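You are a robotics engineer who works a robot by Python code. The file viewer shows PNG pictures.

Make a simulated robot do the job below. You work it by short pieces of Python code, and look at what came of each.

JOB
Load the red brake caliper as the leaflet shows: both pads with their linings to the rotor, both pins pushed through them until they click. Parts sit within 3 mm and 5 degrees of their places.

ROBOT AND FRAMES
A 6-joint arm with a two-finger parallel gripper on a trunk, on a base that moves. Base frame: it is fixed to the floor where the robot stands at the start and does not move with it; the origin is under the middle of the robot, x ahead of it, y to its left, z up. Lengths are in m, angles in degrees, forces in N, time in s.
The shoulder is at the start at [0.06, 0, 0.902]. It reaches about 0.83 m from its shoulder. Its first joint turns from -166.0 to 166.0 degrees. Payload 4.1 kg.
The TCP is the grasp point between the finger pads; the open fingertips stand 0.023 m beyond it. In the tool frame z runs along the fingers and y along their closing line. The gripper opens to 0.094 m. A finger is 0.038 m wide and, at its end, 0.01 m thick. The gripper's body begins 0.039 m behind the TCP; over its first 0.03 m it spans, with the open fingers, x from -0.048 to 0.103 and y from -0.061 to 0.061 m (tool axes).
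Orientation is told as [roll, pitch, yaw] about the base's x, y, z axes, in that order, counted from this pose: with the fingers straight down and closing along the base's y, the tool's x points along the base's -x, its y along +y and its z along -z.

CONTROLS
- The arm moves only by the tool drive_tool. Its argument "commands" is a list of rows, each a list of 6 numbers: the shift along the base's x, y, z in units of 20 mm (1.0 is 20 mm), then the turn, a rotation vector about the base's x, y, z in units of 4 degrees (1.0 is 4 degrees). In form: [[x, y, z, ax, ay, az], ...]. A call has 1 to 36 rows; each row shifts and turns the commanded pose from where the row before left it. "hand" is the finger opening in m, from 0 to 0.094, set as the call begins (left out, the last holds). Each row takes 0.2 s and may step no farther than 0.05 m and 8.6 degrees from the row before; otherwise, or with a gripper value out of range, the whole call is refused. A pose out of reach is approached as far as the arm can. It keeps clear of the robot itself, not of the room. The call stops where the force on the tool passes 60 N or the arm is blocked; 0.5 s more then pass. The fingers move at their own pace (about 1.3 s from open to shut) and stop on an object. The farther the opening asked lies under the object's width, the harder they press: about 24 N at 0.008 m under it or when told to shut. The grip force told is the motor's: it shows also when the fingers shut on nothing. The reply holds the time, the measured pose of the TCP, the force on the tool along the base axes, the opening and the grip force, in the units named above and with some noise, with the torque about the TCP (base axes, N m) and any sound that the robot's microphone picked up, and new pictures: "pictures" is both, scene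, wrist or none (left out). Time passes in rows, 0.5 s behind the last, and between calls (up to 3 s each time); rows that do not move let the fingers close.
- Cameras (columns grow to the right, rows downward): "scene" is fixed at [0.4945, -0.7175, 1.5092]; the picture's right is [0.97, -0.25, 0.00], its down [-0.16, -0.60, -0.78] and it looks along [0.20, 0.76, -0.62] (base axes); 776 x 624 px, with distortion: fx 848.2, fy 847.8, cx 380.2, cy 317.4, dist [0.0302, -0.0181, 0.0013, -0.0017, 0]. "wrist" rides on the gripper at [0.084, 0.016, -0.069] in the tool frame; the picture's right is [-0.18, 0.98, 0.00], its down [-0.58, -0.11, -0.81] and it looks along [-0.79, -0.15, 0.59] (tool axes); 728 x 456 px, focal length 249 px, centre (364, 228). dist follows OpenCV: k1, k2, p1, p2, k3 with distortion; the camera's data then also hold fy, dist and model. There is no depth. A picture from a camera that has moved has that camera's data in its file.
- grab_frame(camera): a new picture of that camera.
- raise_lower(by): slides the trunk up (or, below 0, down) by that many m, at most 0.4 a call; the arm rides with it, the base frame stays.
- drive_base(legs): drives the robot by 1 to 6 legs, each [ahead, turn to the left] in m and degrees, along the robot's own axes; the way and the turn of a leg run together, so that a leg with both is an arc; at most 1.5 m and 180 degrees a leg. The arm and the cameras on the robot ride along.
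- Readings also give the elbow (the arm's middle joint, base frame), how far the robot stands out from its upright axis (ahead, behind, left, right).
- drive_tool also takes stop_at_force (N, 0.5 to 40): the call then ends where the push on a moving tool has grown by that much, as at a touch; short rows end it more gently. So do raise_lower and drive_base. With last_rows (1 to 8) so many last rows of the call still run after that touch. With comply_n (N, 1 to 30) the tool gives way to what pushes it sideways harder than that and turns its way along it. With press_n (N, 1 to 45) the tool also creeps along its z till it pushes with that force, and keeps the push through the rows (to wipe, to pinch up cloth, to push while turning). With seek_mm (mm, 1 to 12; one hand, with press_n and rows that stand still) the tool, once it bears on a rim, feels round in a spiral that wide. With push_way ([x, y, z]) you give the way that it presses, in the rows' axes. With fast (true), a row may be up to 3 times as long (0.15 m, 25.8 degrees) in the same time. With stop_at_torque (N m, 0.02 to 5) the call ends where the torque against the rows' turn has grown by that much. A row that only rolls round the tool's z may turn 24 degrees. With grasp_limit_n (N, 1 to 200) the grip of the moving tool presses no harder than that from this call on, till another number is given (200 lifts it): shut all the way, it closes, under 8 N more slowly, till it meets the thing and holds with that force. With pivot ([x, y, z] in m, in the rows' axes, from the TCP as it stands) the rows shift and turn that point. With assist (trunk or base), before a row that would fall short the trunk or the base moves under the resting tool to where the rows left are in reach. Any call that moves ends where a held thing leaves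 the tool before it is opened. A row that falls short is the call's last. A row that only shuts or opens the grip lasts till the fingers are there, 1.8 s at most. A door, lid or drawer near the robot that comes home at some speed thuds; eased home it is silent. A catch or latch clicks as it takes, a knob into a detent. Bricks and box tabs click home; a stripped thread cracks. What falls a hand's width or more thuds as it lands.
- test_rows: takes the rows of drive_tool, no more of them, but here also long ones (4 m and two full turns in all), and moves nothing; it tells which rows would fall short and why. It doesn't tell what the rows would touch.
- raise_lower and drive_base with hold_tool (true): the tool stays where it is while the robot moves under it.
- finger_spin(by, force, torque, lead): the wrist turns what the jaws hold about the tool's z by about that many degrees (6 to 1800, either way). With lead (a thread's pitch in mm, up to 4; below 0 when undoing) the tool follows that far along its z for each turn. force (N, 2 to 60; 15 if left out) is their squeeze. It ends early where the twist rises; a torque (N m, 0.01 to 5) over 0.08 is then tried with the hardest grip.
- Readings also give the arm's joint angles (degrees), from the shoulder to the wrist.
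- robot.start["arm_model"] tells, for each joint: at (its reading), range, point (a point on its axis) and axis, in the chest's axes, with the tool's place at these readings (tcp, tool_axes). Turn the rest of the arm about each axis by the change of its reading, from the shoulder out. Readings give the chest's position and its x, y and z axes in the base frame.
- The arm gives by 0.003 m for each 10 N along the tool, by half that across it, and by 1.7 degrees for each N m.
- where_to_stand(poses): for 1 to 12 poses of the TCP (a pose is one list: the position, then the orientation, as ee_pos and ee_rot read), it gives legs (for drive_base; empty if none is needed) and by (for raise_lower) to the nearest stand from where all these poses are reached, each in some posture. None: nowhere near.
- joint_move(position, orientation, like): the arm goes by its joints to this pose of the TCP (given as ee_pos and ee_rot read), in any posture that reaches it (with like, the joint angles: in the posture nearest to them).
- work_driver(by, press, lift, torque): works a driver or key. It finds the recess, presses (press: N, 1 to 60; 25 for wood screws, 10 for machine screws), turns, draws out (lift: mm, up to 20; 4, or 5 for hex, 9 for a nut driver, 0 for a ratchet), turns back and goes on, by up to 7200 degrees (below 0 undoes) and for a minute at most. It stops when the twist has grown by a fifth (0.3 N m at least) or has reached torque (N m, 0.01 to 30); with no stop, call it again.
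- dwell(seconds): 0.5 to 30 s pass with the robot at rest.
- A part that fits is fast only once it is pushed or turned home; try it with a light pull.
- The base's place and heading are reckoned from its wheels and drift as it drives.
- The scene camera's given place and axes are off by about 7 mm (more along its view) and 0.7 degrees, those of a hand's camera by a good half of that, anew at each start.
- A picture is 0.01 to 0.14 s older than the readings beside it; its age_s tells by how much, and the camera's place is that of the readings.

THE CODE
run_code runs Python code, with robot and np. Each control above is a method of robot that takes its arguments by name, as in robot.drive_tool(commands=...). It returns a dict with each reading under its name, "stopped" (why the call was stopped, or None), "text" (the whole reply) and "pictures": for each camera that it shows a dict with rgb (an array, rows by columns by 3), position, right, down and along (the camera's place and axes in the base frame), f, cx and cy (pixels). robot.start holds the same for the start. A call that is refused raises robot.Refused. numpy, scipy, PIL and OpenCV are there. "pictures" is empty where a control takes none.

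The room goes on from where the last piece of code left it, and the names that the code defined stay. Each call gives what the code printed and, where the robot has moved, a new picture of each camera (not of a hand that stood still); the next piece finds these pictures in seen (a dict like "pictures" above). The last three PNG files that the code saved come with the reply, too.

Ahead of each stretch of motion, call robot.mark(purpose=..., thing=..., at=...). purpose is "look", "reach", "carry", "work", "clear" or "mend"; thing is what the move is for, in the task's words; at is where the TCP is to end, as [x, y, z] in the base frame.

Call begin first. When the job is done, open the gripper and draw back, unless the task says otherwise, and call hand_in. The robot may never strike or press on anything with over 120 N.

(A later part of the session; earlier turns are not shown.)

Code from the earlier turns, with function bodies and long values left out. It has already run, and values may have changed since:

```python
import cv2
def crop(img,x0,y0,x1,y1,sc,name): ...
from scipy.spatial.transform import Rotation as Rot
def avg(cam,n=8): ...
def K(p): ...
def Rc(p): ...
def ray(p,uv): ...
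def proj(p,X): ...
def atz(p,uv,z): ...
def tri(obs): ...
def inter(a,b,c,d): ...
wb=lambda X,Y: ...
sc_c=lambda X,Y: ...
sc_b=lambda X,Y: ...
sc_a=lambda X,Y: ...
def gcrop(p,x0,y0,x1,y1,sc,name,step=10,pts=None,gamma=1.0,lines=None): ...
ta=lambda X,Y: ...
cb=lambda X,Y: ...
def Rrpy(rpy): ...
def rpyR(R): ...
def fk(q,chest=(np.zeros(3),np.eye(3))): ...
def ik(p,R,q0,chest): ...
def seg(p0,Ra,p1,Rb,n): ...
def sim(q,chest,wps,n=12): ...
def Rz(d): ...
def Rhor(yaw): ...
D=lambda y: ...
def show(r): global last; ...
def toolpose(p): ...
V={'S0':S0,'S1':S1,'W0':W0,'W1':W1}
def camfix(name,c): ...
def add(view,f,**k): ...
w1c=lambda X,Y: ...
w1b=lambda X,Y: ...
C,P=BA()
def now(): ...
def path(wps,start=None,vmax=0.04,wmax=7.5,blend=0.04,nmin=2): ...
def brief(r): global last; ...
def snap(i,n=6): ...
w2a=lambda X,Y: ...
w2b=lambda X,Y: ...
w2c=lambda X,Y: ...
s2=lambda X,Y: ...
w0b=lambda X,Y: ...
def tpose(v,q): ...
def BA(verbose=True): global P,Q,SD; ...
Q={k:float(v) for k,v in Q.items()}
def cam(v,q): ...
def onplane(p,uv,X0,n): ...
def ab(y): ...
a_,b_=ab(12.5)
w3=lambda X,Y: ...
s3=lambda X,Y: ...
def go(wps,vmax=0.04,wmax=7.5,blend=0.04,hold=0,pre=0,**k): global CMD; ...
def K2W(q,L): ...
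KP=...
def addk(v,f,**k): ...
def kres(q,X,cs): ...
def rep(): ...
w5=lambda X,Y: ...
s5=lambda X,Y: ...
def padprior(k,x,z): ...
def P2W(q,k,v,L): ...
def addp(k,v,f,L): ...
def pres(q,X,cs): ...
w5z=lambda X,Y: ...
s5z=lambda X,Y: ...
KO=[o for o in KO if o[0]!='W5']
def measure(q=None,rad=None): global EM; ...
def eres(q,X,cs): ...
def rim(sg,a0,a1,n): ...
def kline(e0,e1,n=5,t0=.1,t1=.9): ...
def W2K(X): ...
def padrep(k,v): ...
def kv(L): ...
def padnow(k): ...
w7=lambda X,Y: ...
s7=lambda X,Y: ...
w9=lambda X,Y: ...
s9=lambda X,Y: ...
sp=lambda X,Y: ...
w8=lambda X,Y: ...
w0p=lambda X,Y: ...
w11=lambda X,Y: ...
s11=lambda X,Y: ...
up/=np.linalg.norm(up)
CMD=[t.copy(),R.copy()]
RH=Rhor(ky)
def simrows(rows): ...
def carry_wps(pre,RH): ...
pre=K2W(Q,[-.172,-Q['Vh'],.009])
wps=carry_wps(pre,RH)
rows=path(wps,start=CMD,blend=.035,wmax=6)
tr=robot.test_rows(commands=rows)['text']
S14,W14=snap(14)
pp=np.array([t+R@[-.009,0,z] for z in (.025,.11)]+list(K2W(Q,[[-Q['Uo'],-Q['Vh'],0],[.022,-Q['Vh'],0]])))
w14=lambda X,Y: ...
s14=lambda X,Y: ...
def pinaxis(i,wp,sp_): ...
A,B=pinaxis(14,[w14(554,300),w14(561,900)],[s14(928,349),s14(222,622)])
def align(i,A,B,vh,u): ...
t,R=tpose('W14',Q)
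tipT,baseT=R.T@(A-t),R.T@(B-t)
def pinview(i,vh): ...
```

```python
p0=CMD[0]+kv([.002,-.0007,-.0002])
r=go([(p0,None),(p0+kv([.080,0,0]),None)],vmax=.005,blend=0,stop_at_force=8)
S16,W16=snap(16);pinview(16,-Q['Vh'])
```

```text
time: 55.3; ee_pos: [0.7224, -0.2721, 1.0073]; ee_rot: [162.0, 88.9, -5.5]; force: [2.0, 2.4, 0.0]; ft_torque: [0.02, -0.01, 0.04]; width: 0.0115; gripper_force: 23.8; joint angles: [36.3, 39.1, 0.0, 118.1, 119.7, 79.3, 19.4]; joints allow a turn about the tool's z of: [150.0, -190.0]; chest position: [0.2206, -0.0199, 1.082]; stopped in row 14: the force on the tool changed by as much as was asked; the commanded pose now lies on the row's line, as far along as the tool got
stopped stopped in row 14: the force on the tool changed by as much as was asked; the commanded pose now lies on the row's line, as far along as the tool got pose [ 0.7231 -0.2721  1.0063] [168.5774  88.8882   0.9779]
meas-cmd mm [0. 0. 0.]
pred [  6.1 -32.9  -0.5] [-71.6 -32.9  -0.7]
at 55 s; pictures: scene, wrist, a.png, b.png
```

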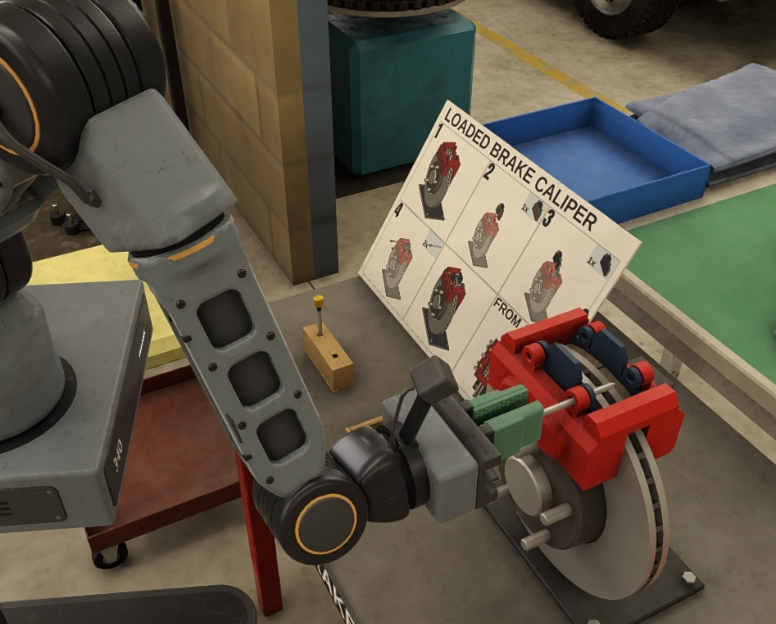

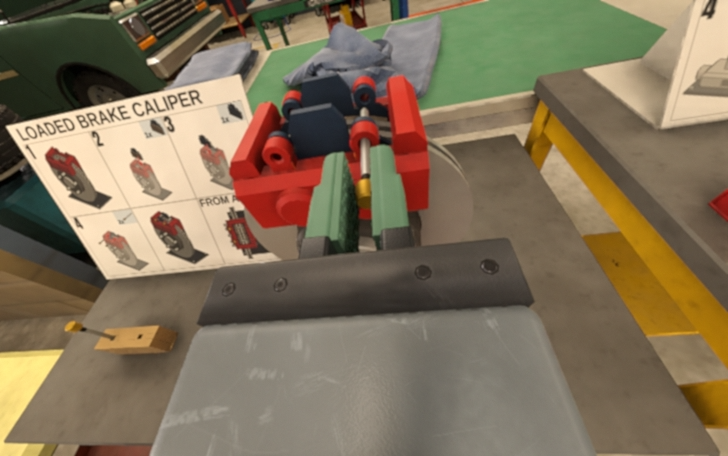

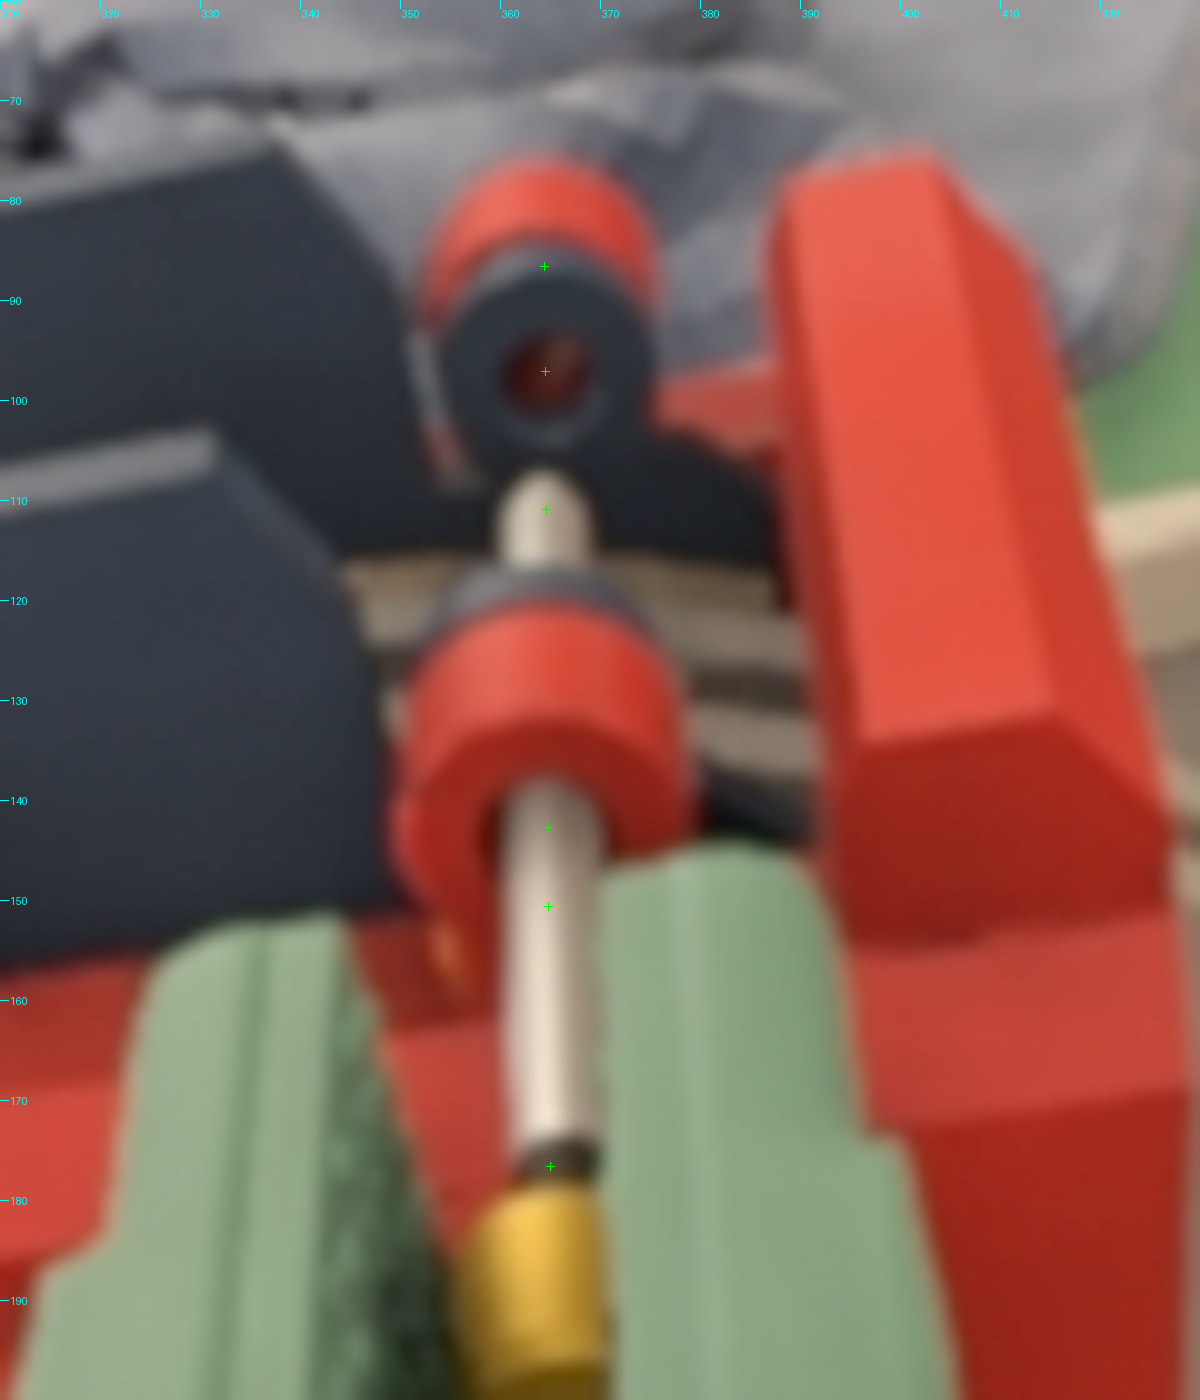

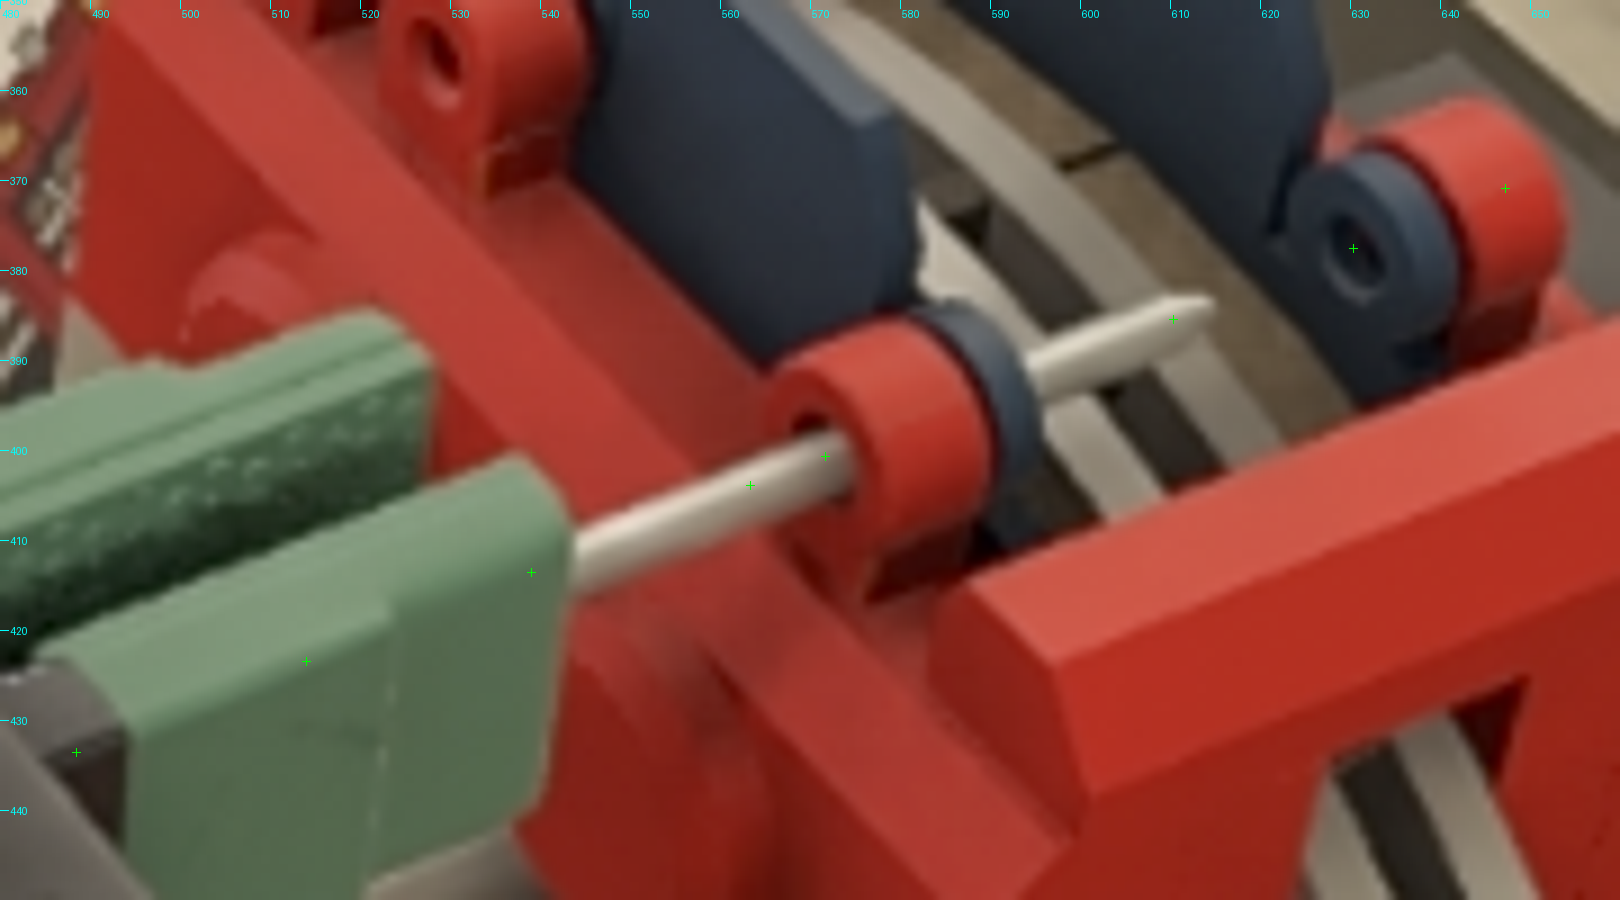

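```python
p0=CMD[0]+kv([.002,.0005,0.0002])
r=go([(p0,None),(p0+kv([.031,0,0]),None)],vmax=.004,blend=0,stop_at_force=18)
S17,W17=snap(17);pinview(17,-Q['Vh'])
```

```text
time: 57.8; ee_pos: [0.7479, -0.2652, 1.0078]; ee_rot: [164.6, 89.0, -3.1]; force: [-9.3, -0.4, 0.8]; ft_torque: [-0.01, 0.09, 0.11]; width: 0.0115; gripper_force: 24.2; joint angles: [32.8, 40.5, 0.0, 114.8, 122.7, 76.9, 20.4]; joints allow a turn about the tool's z of: [150.0, -190.0]; chest position: [0.2198, -0.0195, 1.0821]
stopped None pose [ 0.7491 -0.2664  1.0065] [167.5117  89.1187  -0.1489]
meas-cmd mm [-6.1172 -1.9021  0.0261]
pred [ 32.7 -33.   -0.8] [-45.  -33.   -0.6]
at 58 s; pictures: scene, wrist, a.png, b.png
```

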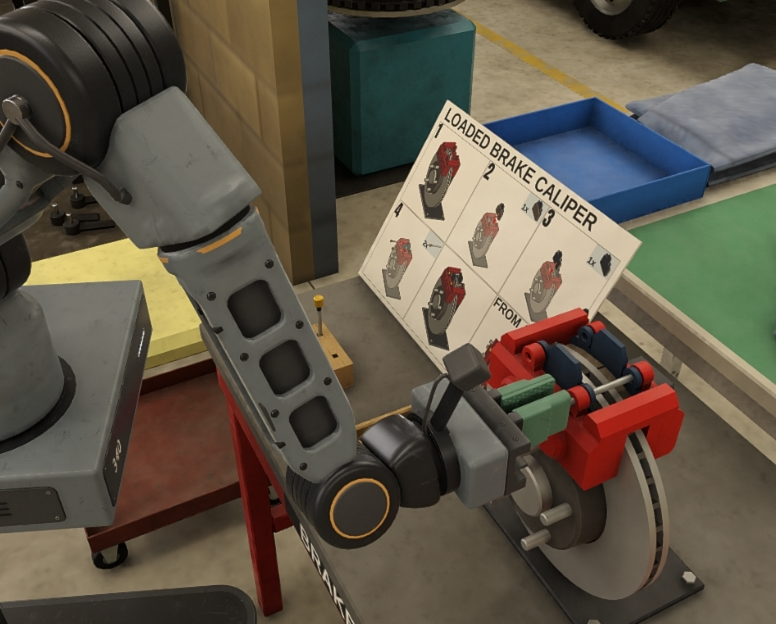

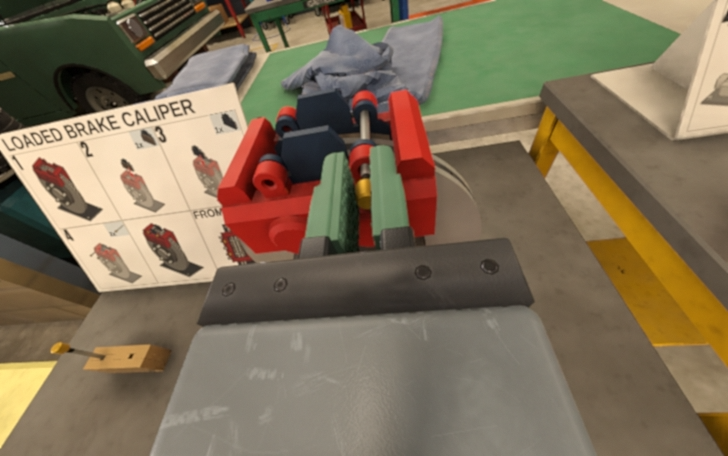

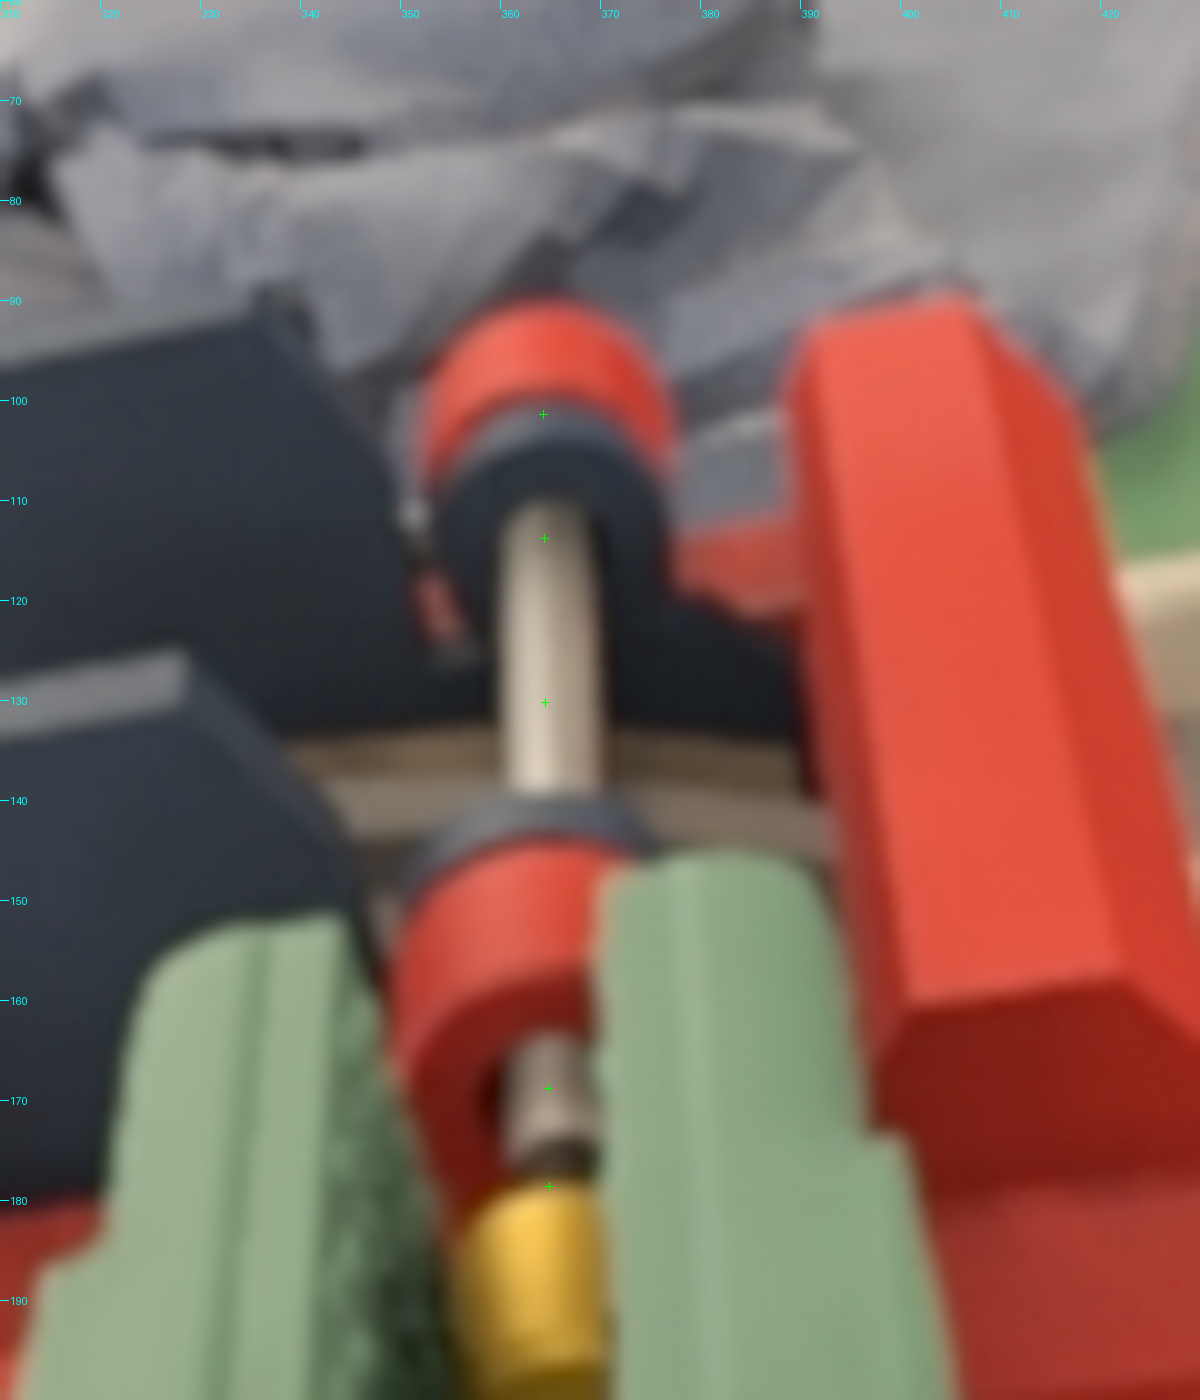

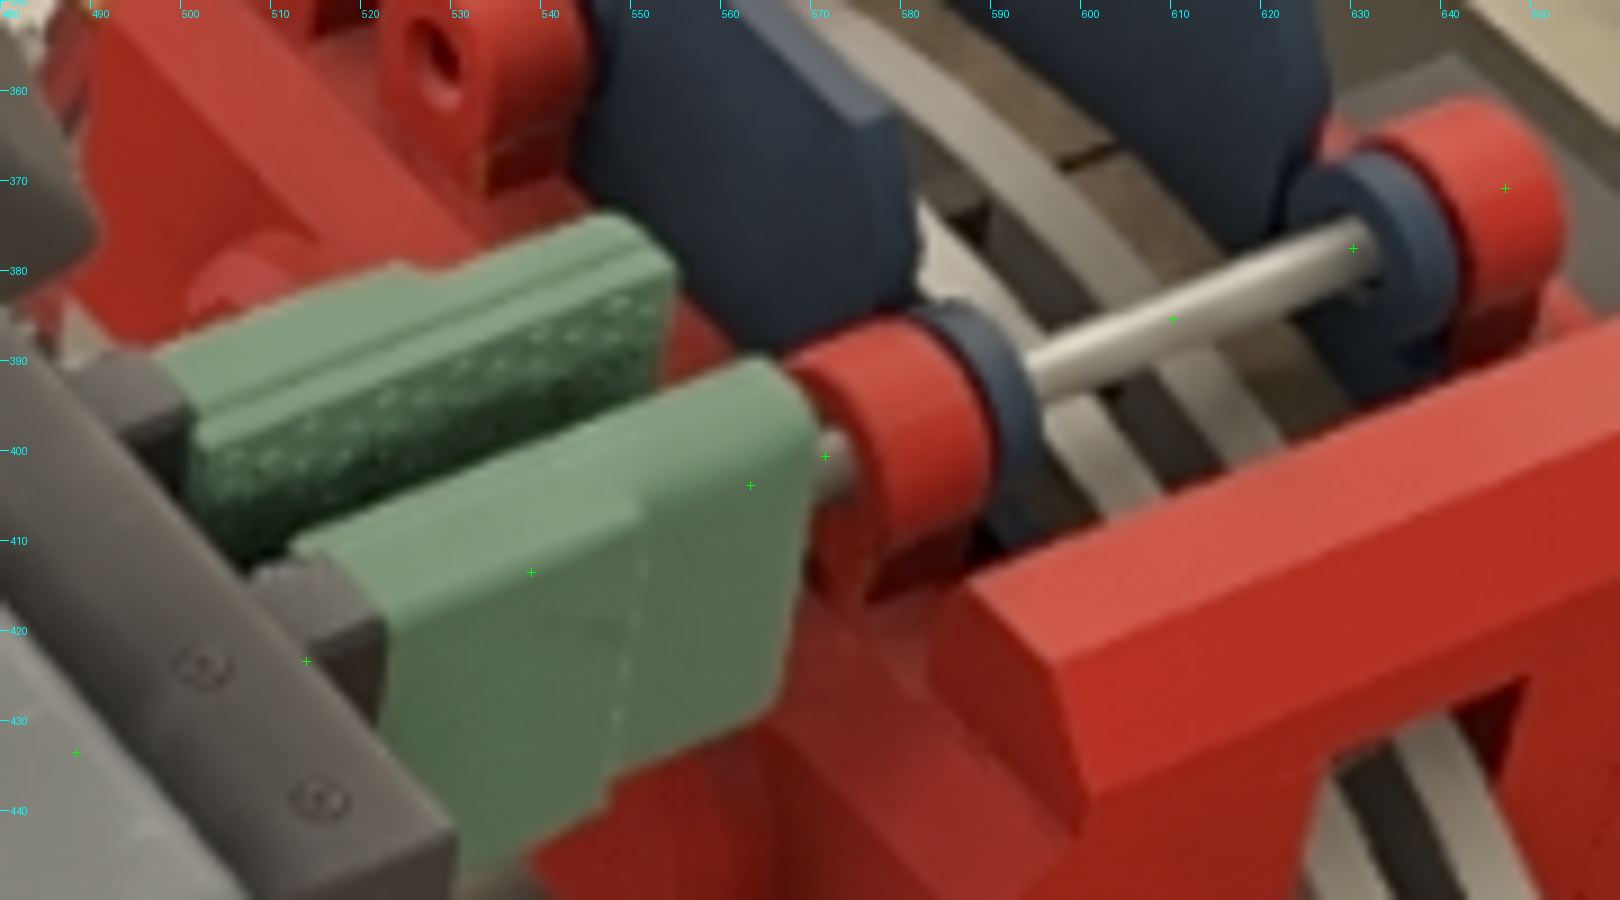

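```python
r=go([(CMD[0]+kv([.015,0,0]),None)],vmax=.003,stop_at_force=22)
S18,W18=snap(18);pinview(18,-Q['Vh'])
gcrop(W18,310,90,430,230,10,'a.png',gamma=.8)
```

```text
time: 59.7; ee_pos: [0.7625, -0.2609, 1.0078]; ee_rot: [164.3, 89.0, -3.2]; force: [-9.5, 0.4, -0.4]; ft_torque: [0.0, 0.07, 0.11]; width: 0.0115; gripper_force: 24.0; joint angles: [31.1, 41.4, 0.0, 112.8, 124.1, 75.8, 20.9]; joints allow a turn about the tool's z of: [150.0, -190.0]; chest position: [0.2197, -0.0195, 1.0821]; heard: snap
stopped None pose [ 0.7631 -0.2622  1.0061] [172.019   89.081    4.4629]
meas-cmd mm [-6.769  -0.9118 -0.3962]
pred [ 47.3 -31.7  -1.1] [-30.4 -31.8  -1. ]
at 60 s; pictures: scene, wrist, b.png, a.png
```

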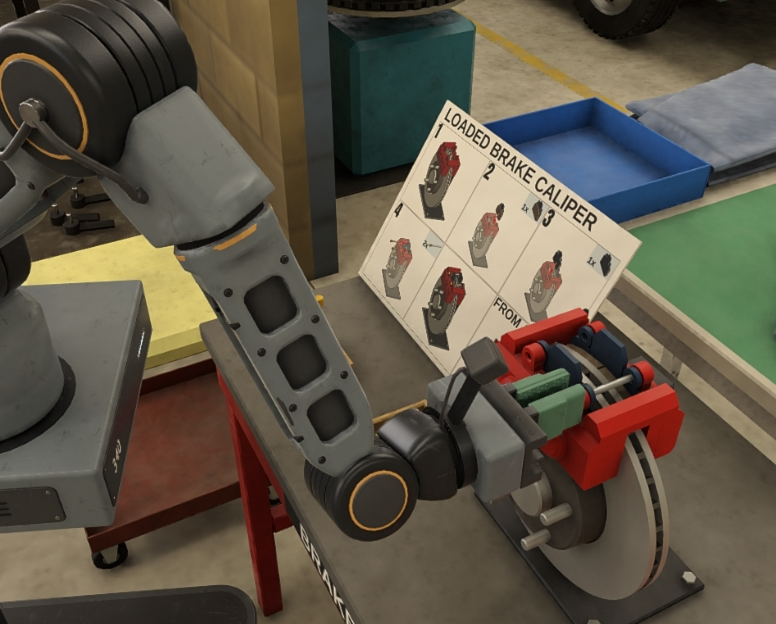

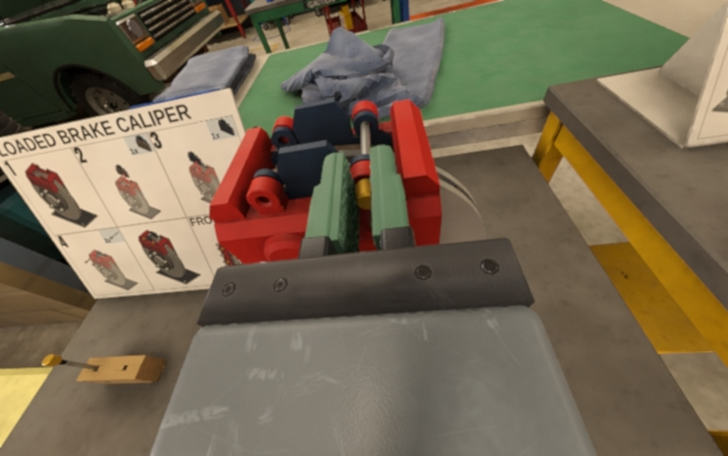

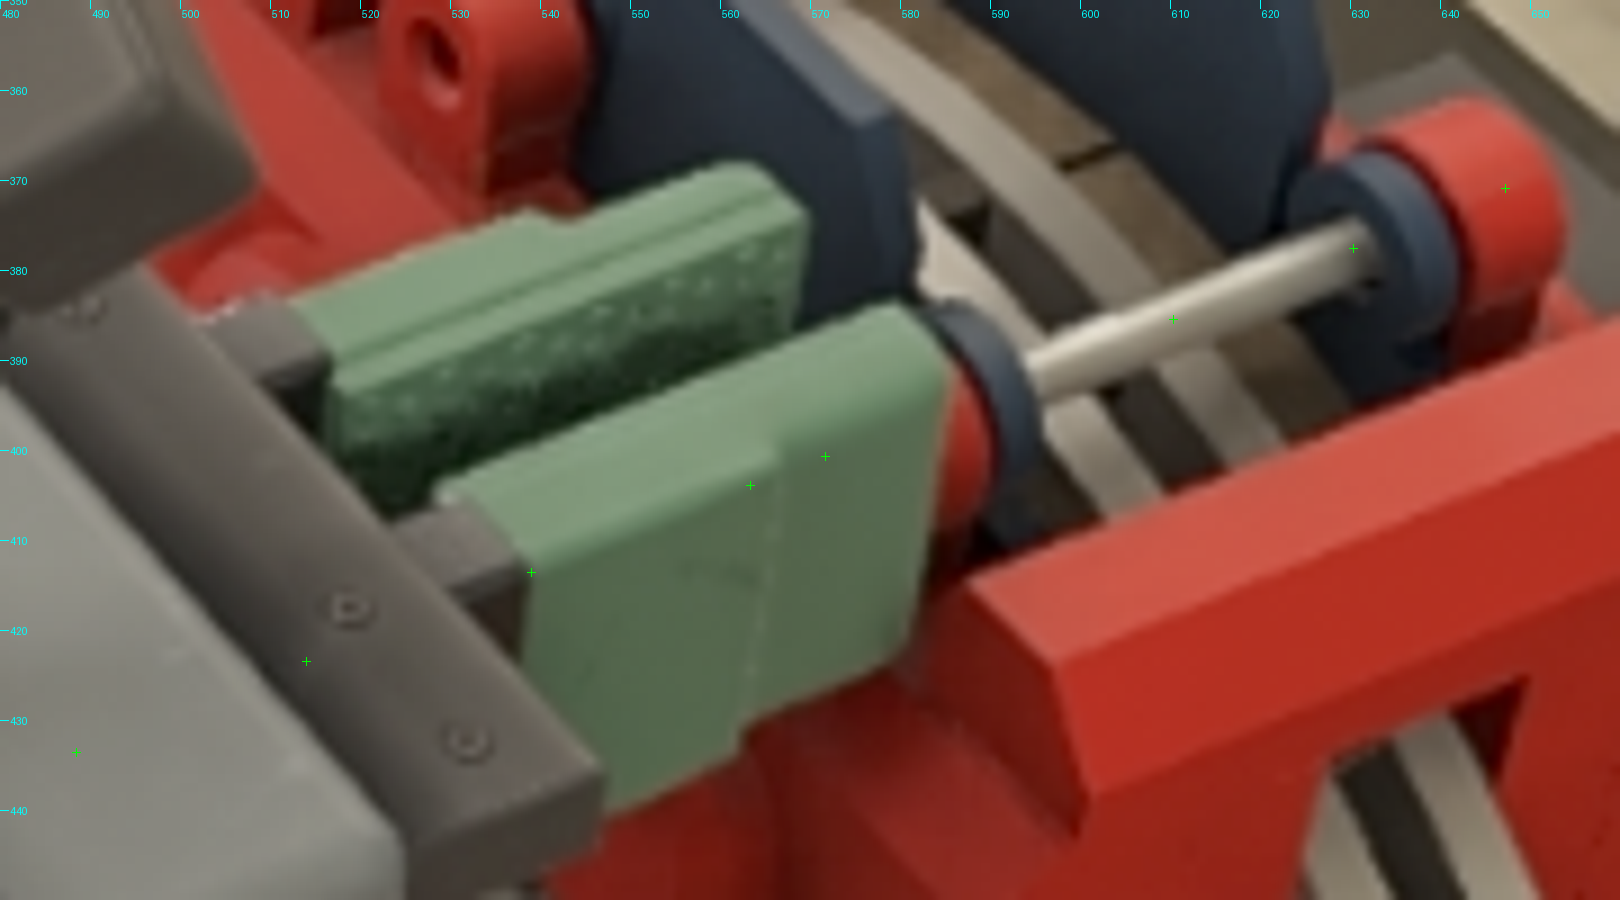

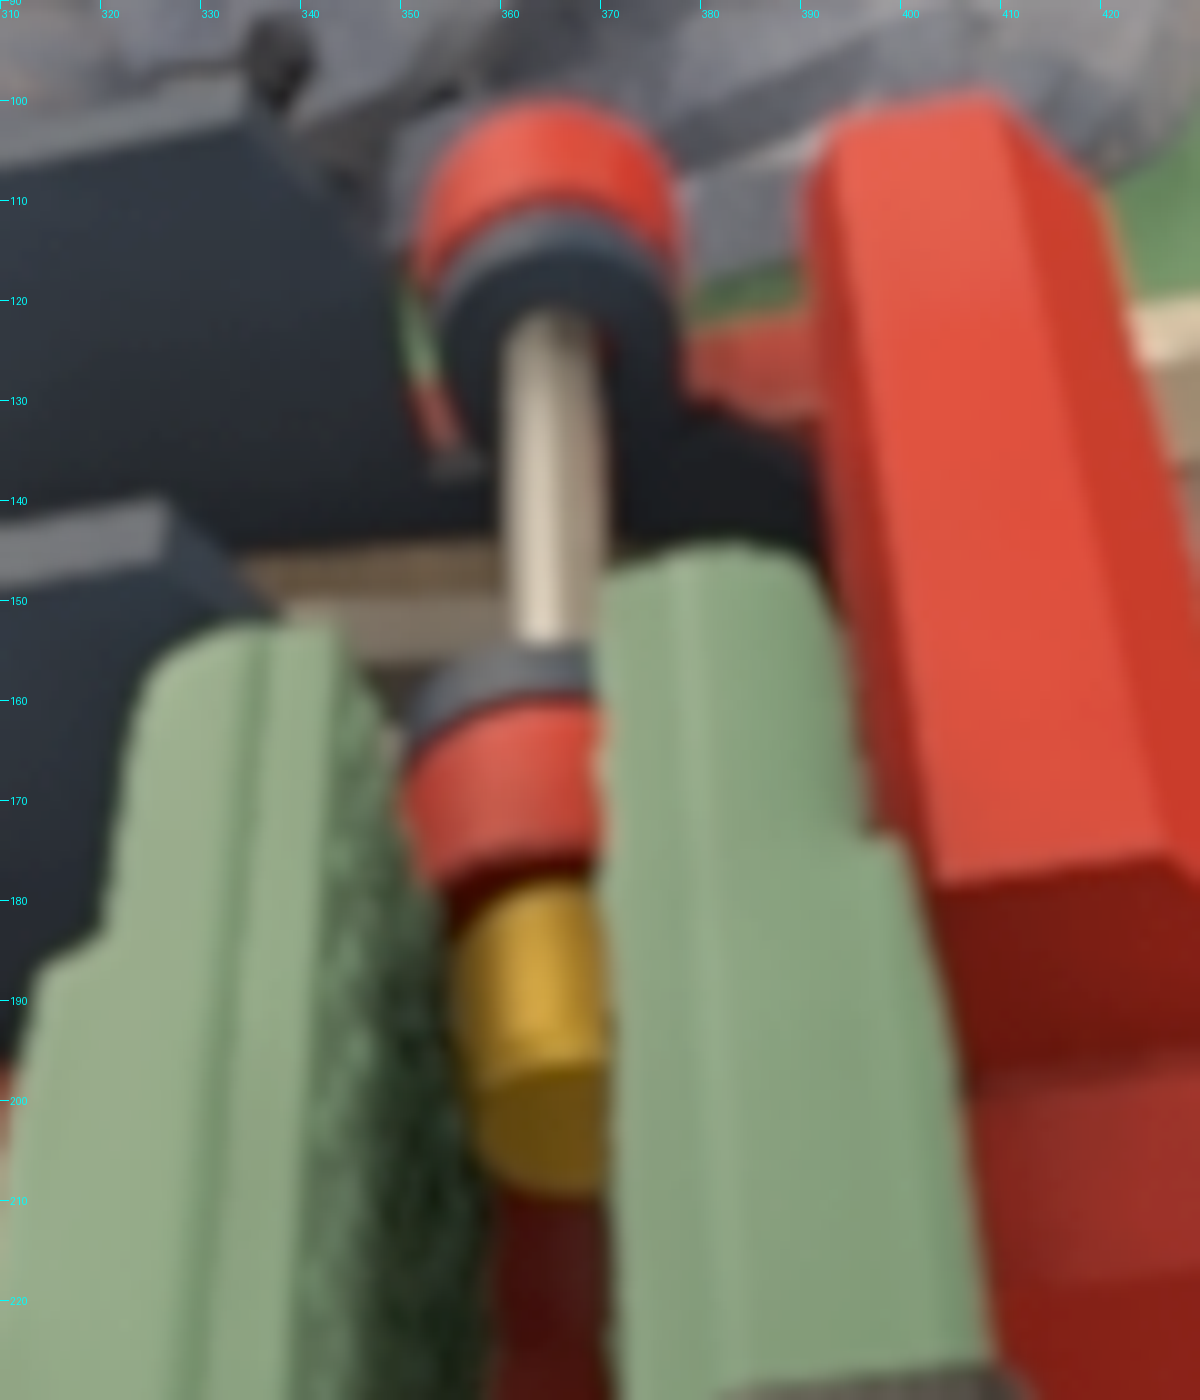

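```python
r=go([(CMD[0]+kv([-.0052,0,0]),None)],vmax=.003,hold=3)
S19,W19=snap(19);pinview(19,-Q['Vh'])
gcrop(W19,310,90,430,230,10,'a.png',gamma=.8)
```

```text
time: 61.3; ee_pos: [0.7625, -0.2608, 1.008]; ee_rot: [158.8, 89.1, -8.8]; force: [0.1, 1.7, -1.5]; mean force: [-0.21, 0.34, -2.45]; ft_torque: [0.0, 0.06, 0.06]; width: 0.0115; gripper_force: 24.1; joint angles: [31.2, 41.1, 0.0, 113.0, 124.1, 75.8, 20.8]; joints allow a turn about the tool's z of: [150.0, -190.0]; chest position: [0.2207, -0.0187, 1.0811]
stopped None pose [ 0.7641 -0.2633  1.0062] [163.0575  89.1085  -4.5679]
meas-cmd mm [-0.5943 -0.8757 -0.3018]
pred [ 48.1 -33.2  -1.1] [-29.6 -33.2  -0.9]
at 61 s; pictures: scene, wrist, b.png, a.png
```

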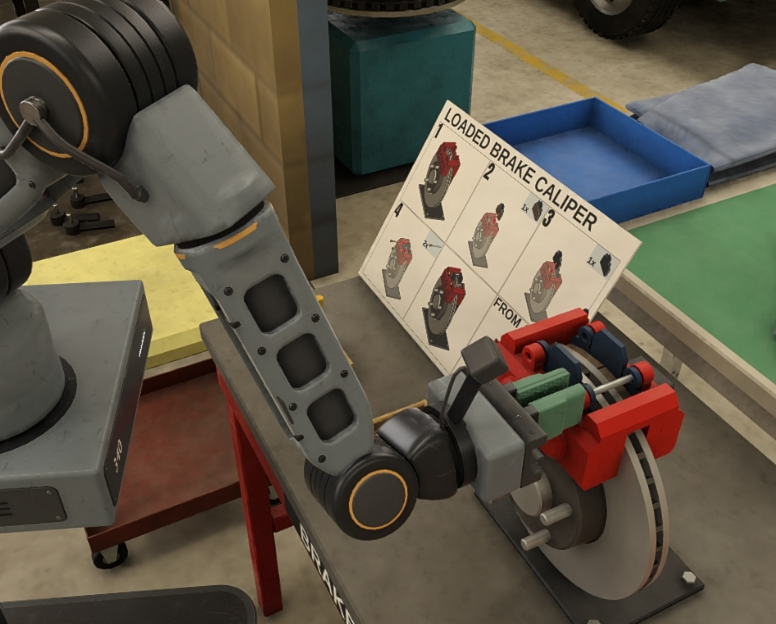

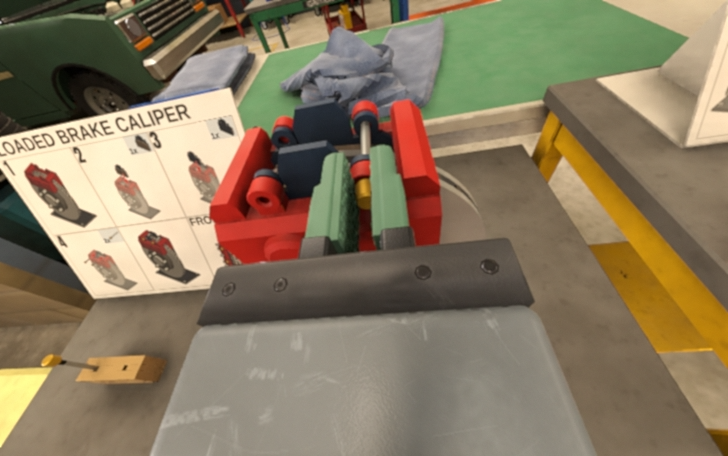

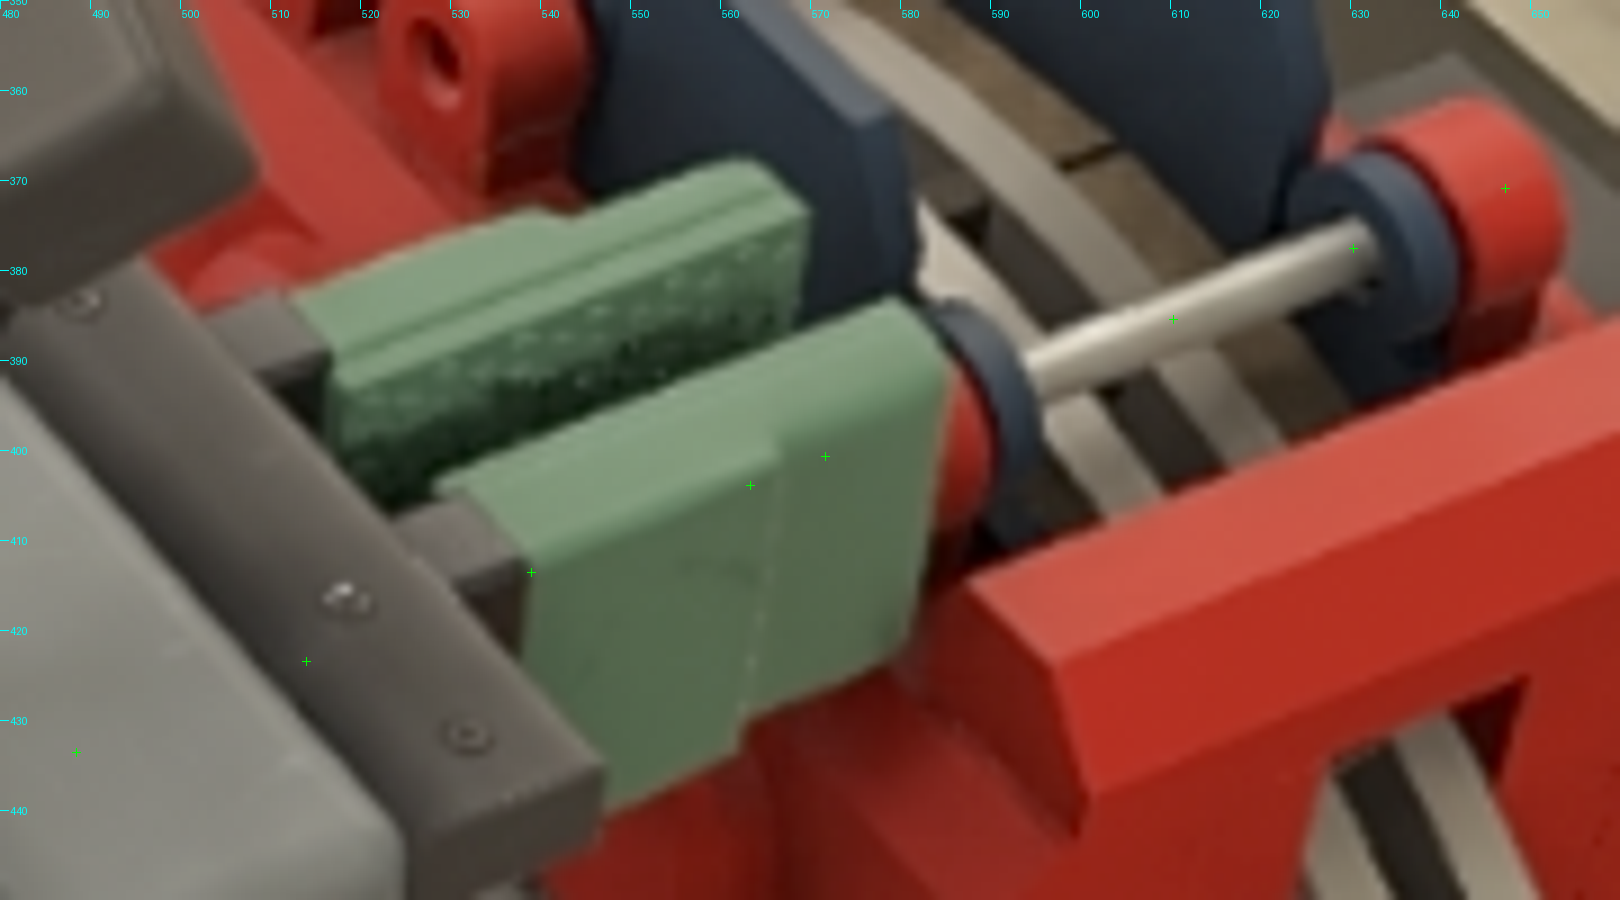

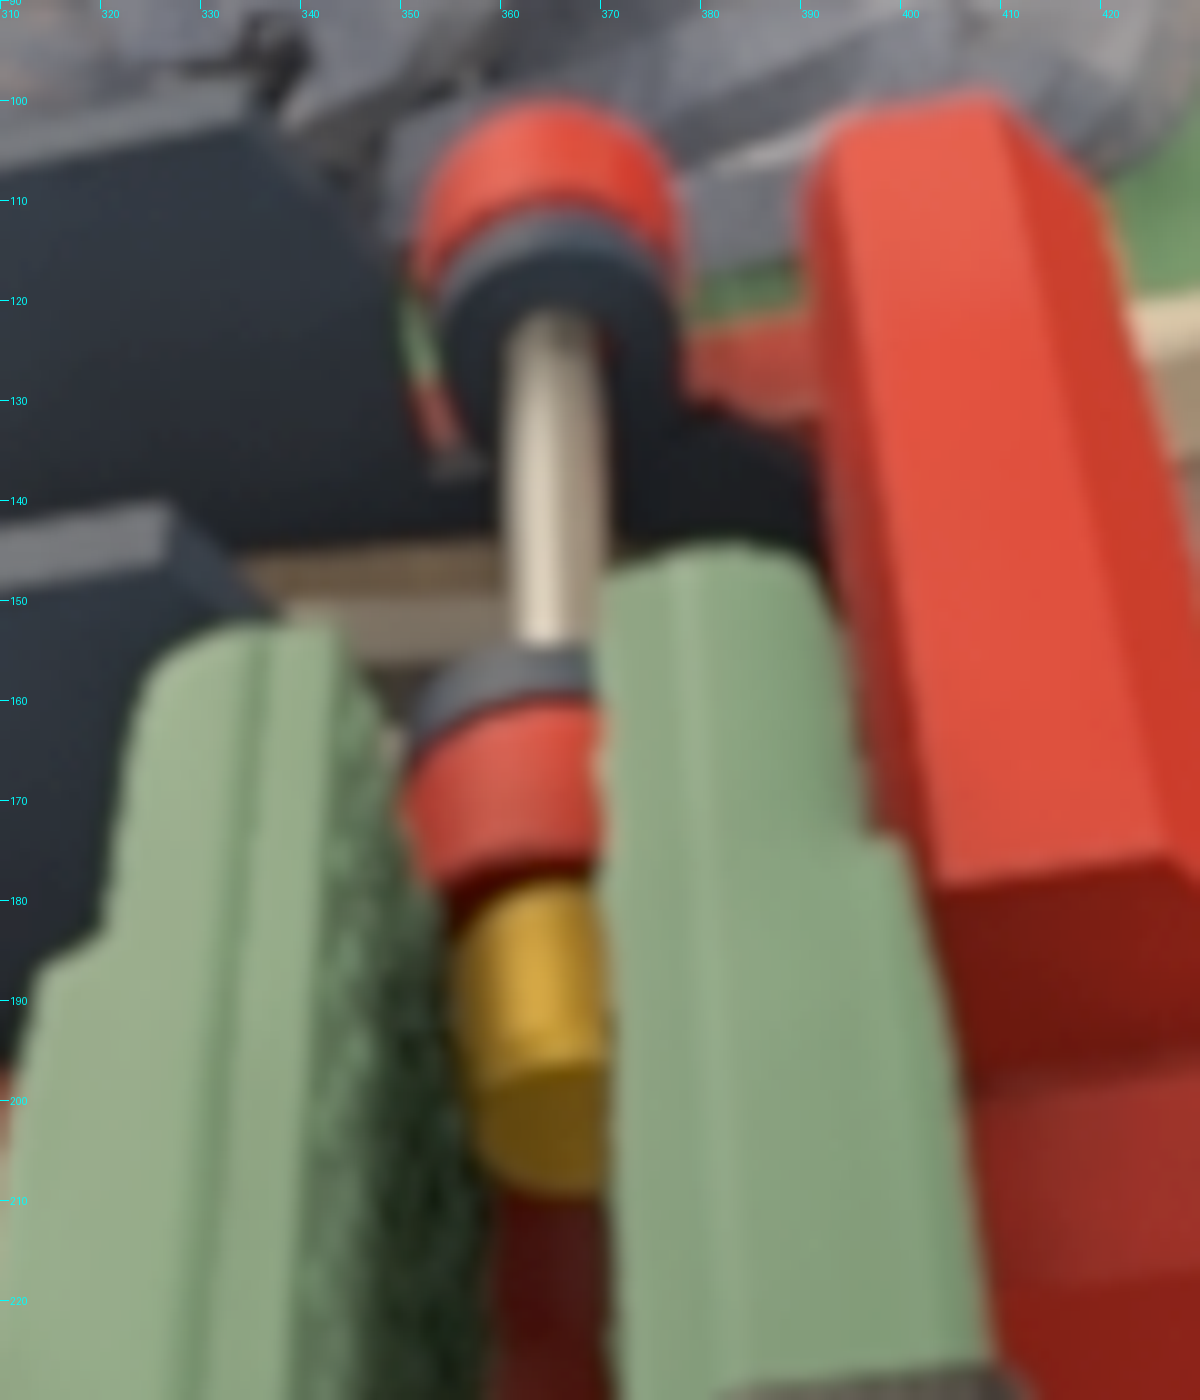

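```python
r=go([(CMD[0]+kv([-.003,0,0]),None)],vmax=.003,hold=3)
S20,W20=snap(20)
def shift(Wa,Wb,box=(330,95,430,145)):
    x0,y0,x1,y1=box;a,b=[cv2.cvtColor(W['rgb'][y0:y1,x0:x1],cv2.COLOR_RGB2GRAY).astype(np.float32) for W in (Wa,Wb)]
    return cv2.findTransformECC(a,b,np.eye(2,3,dtype=np.float32),cv2.MOTION_TRANSLATION)[1][:,2]
print('shift px',shift(W18,W20),shift(W18,W20,(355,180,372,212)))
```

```text
time: 62.6; ee_pos: [0.7625, -0.2608, 1.0078]; ee_rot: [160.1, 88.9, -7.4]; force: [7.0, 2.4, -0.6]; mean force: [7.04, 2.65, -1.2]; ft_torque: [0.01, 0.01, 0.05]; width: 0.0115; gripper_force: 24.6; joint angles: [31.3, 41.2, 0.0, 113.0, 124.0, 76.1, 20.7]; joints allow a turn about the tool's z of: [150.0, -190.0]; chest position: [0.2224, -0.0195, 1.0811]
stopped None pose [ 0.7637 -0.2632  1.0069] [165.0669  88.9216  -2.5086]
meas-cmd mm [ 1.882  -0.1384  0.4258]
shift px [0.1894 0.3658] [-0.117 -0.094]
at 63 s; pictures: scene, wrist
```

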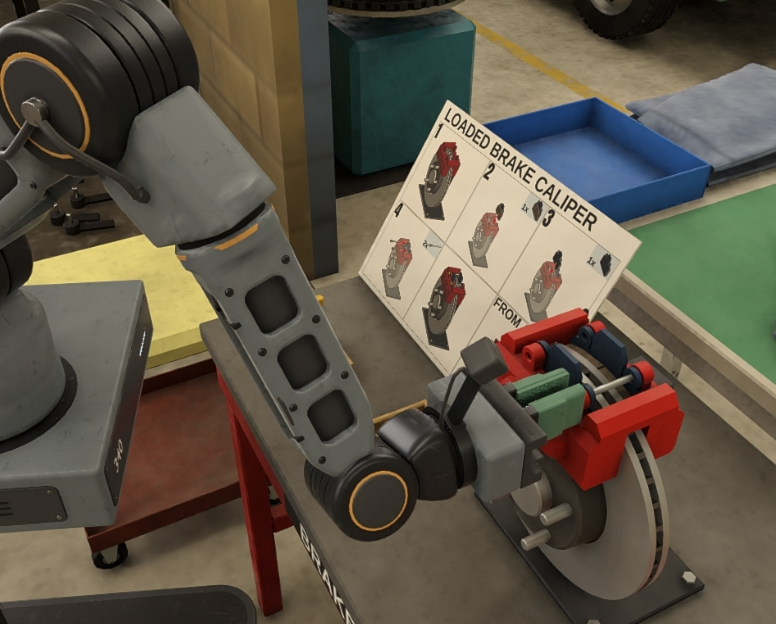

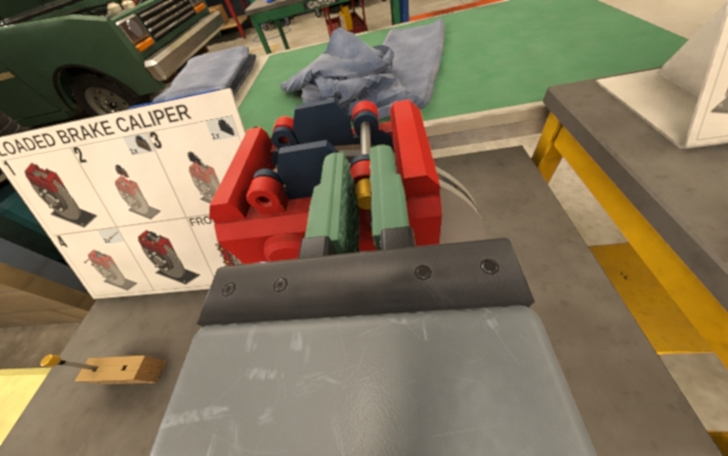

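```python
up=np.array([0,0,1.])+.022*a_+.03*b_;up/=np.linalg.norm(up)
zt_=-up;xt=b_-zt_*(b_@zt_);xt/=np.linalg.norm(xt);Rg=np.c_[xt,np.cross(zt_,xt),zt_]
g1=P['top1']+Rg@[.0095,0,-.0127]
wps=[(CMD[0]+kv([-.07,0,.002]),None),(g1+up*.075,Rg),(g1+up*.02,Rg)]
rows=path(wps,start=CMD,blend=.03,wmax=6.5);tr=robot.test_rows(commands=rows)['text'];print(len(rows),tr)
GP=np.array([[x,y,.023] for x in(-.019,.019) for y in(-.025,.025)]+[[x,y,z] for x in(-.048,.103) for y in(-.061,.061) for z in(-.039,-.11)])
p,R=CMD[0].copy(),CMD[1].copy();out=[]
for r_ in rows:
    p=p+np.array(r_[:3])*.02;R=Rot.from_rotvec(np.radians(np.array(r_[3:])*4)).as_matrix()@R
    L=W2K(p+GP@R.T);i=L[:,0].argmax();out.append(L[i]);print(L[i],round(L[:,2].min()+1,3))
out=np.array(out)
assert 'every row is in reach' in tr and np.all((out[2:,0]<-.07)|(out[2:,1]>.2))
robot.mark(purpose='clear',thing='first pin',at=wps[0][0].round(4).tolist())
r=robot.drive_tool(commands=[[0]*6],hand=0.02);brief(r)
robot.mark(purpose='reach',thing='second pin',at=g1.round(4).tolist())
go(wps,blend=.03,wmax=6.5,hand=.026,hold=1)
S21,W21=snap(21)
gcrop(W21,300,80,440,240,8,'a.png',gamma=.8,pts=proj(cam('W21',Q),np.array([P[n] for n in ['top1','hole1','hole2','blk_top_near_right','blk_top_far_right']])))
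gcrop(S21,280,250,370,390,10,'b.png',gamma=.8)
gcrop(S21,500,300,670,430,8,'c.png',gamma=.7)
```

```text
24 every row is in reach
[-0.0569 -0.0076 -0.0117] 0.957
[-0.0859 -0.0076 -0.0109] 0.957
[-0.1092 -0.0476  0.0261] 0.957
[-0.1071 -0.0225  0.0212] 0.952
[-0.1019  0.0048  0.0154] 0.947
[-0.0969  0.0323  0.0093] 0.942
[-0.0922  0.0598  0.0028] 0.939
[-0.0878  0.0873 -0.0041] 0.936
[-0.0837  0.1148 -0.0112] 0.934
[-0.0799  0.1422 -0.0186] 0.933
[-0.0734  0.173   0.0841] 0.929
[-0.0634  0.2078  0.0752] 0.923
[-0.0544  0.2427  0.0653] 0.918
[-0.0465  0.2777  0.0543] 0.913
[-0.0396  0.3126  0.0423] 0.909
[-0.0338  0.3472  0.0293] 0.904
[-0.0292  0.3815  0.0156] 0.901
[-0.0259  0.4152  0.0011] 0.897
[-0.0237  0.4484 -0.014 ] 0.894
[-0.0227  0.4808 -0.0295] 0.891
[-0.023   0.5123 -0.0455] 0.889
[-0.0228  0.5328  0.0008] 0.871
[-0.0229  0.3836 -0.0223] 0.844
[-0.0232  0.3832 -0.036 ] 0.83
time: 64.5; ee_pos: [0.7637, -0.2607, 1.0086]; ee_rot: [163.2, 88.9, -4.5]; force: [-0.1, 2.3, 0.8]; mean force: [-1.2, 2.16, -0.02]; ft_torque: [0.05, 0.02, 0.07]; width: 0.019; gripper_force: 0.1; joint angles: [31.1, 41.1, 0.0, 113.1, 124.1, 76.0, 20.8]; joints allow a turn about the tool's z of: [150.0, -190.0]; chest position: [0.2195, -0.018, 1.0822]
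stopped None pose [ 0.7645 -0.2616  1.0073] [174.7432  88.9647   7.1957]
time: 69.7; ee_pos: [0.6423, 0.1811, 0.8561]; ee_rot: [-1.3, -1.7, -77.6]; force: [0.1, -0.3, -0.3]; ft_torque: [0.01, 0.03, -0.01]; width: 0.026; gripper_force: 0.1; joint angles: [-40.7, 38.2, 0.0, 111.1, -2.2, 32.4, 110.3]; joints allow a turn about the tool's z of: [60.0, -280.0]; chest position: [0.2195, -0.0183, 1.0822]
stopped None pose [0.6406 0.183  0.8555] [ -1.1975  -1.7158 -77.8249]
meas-cmd mm [-2.568   0.8397  1.6218]
at 70 s; pictures: scene, wrist, a.png, b.png, c.png
```

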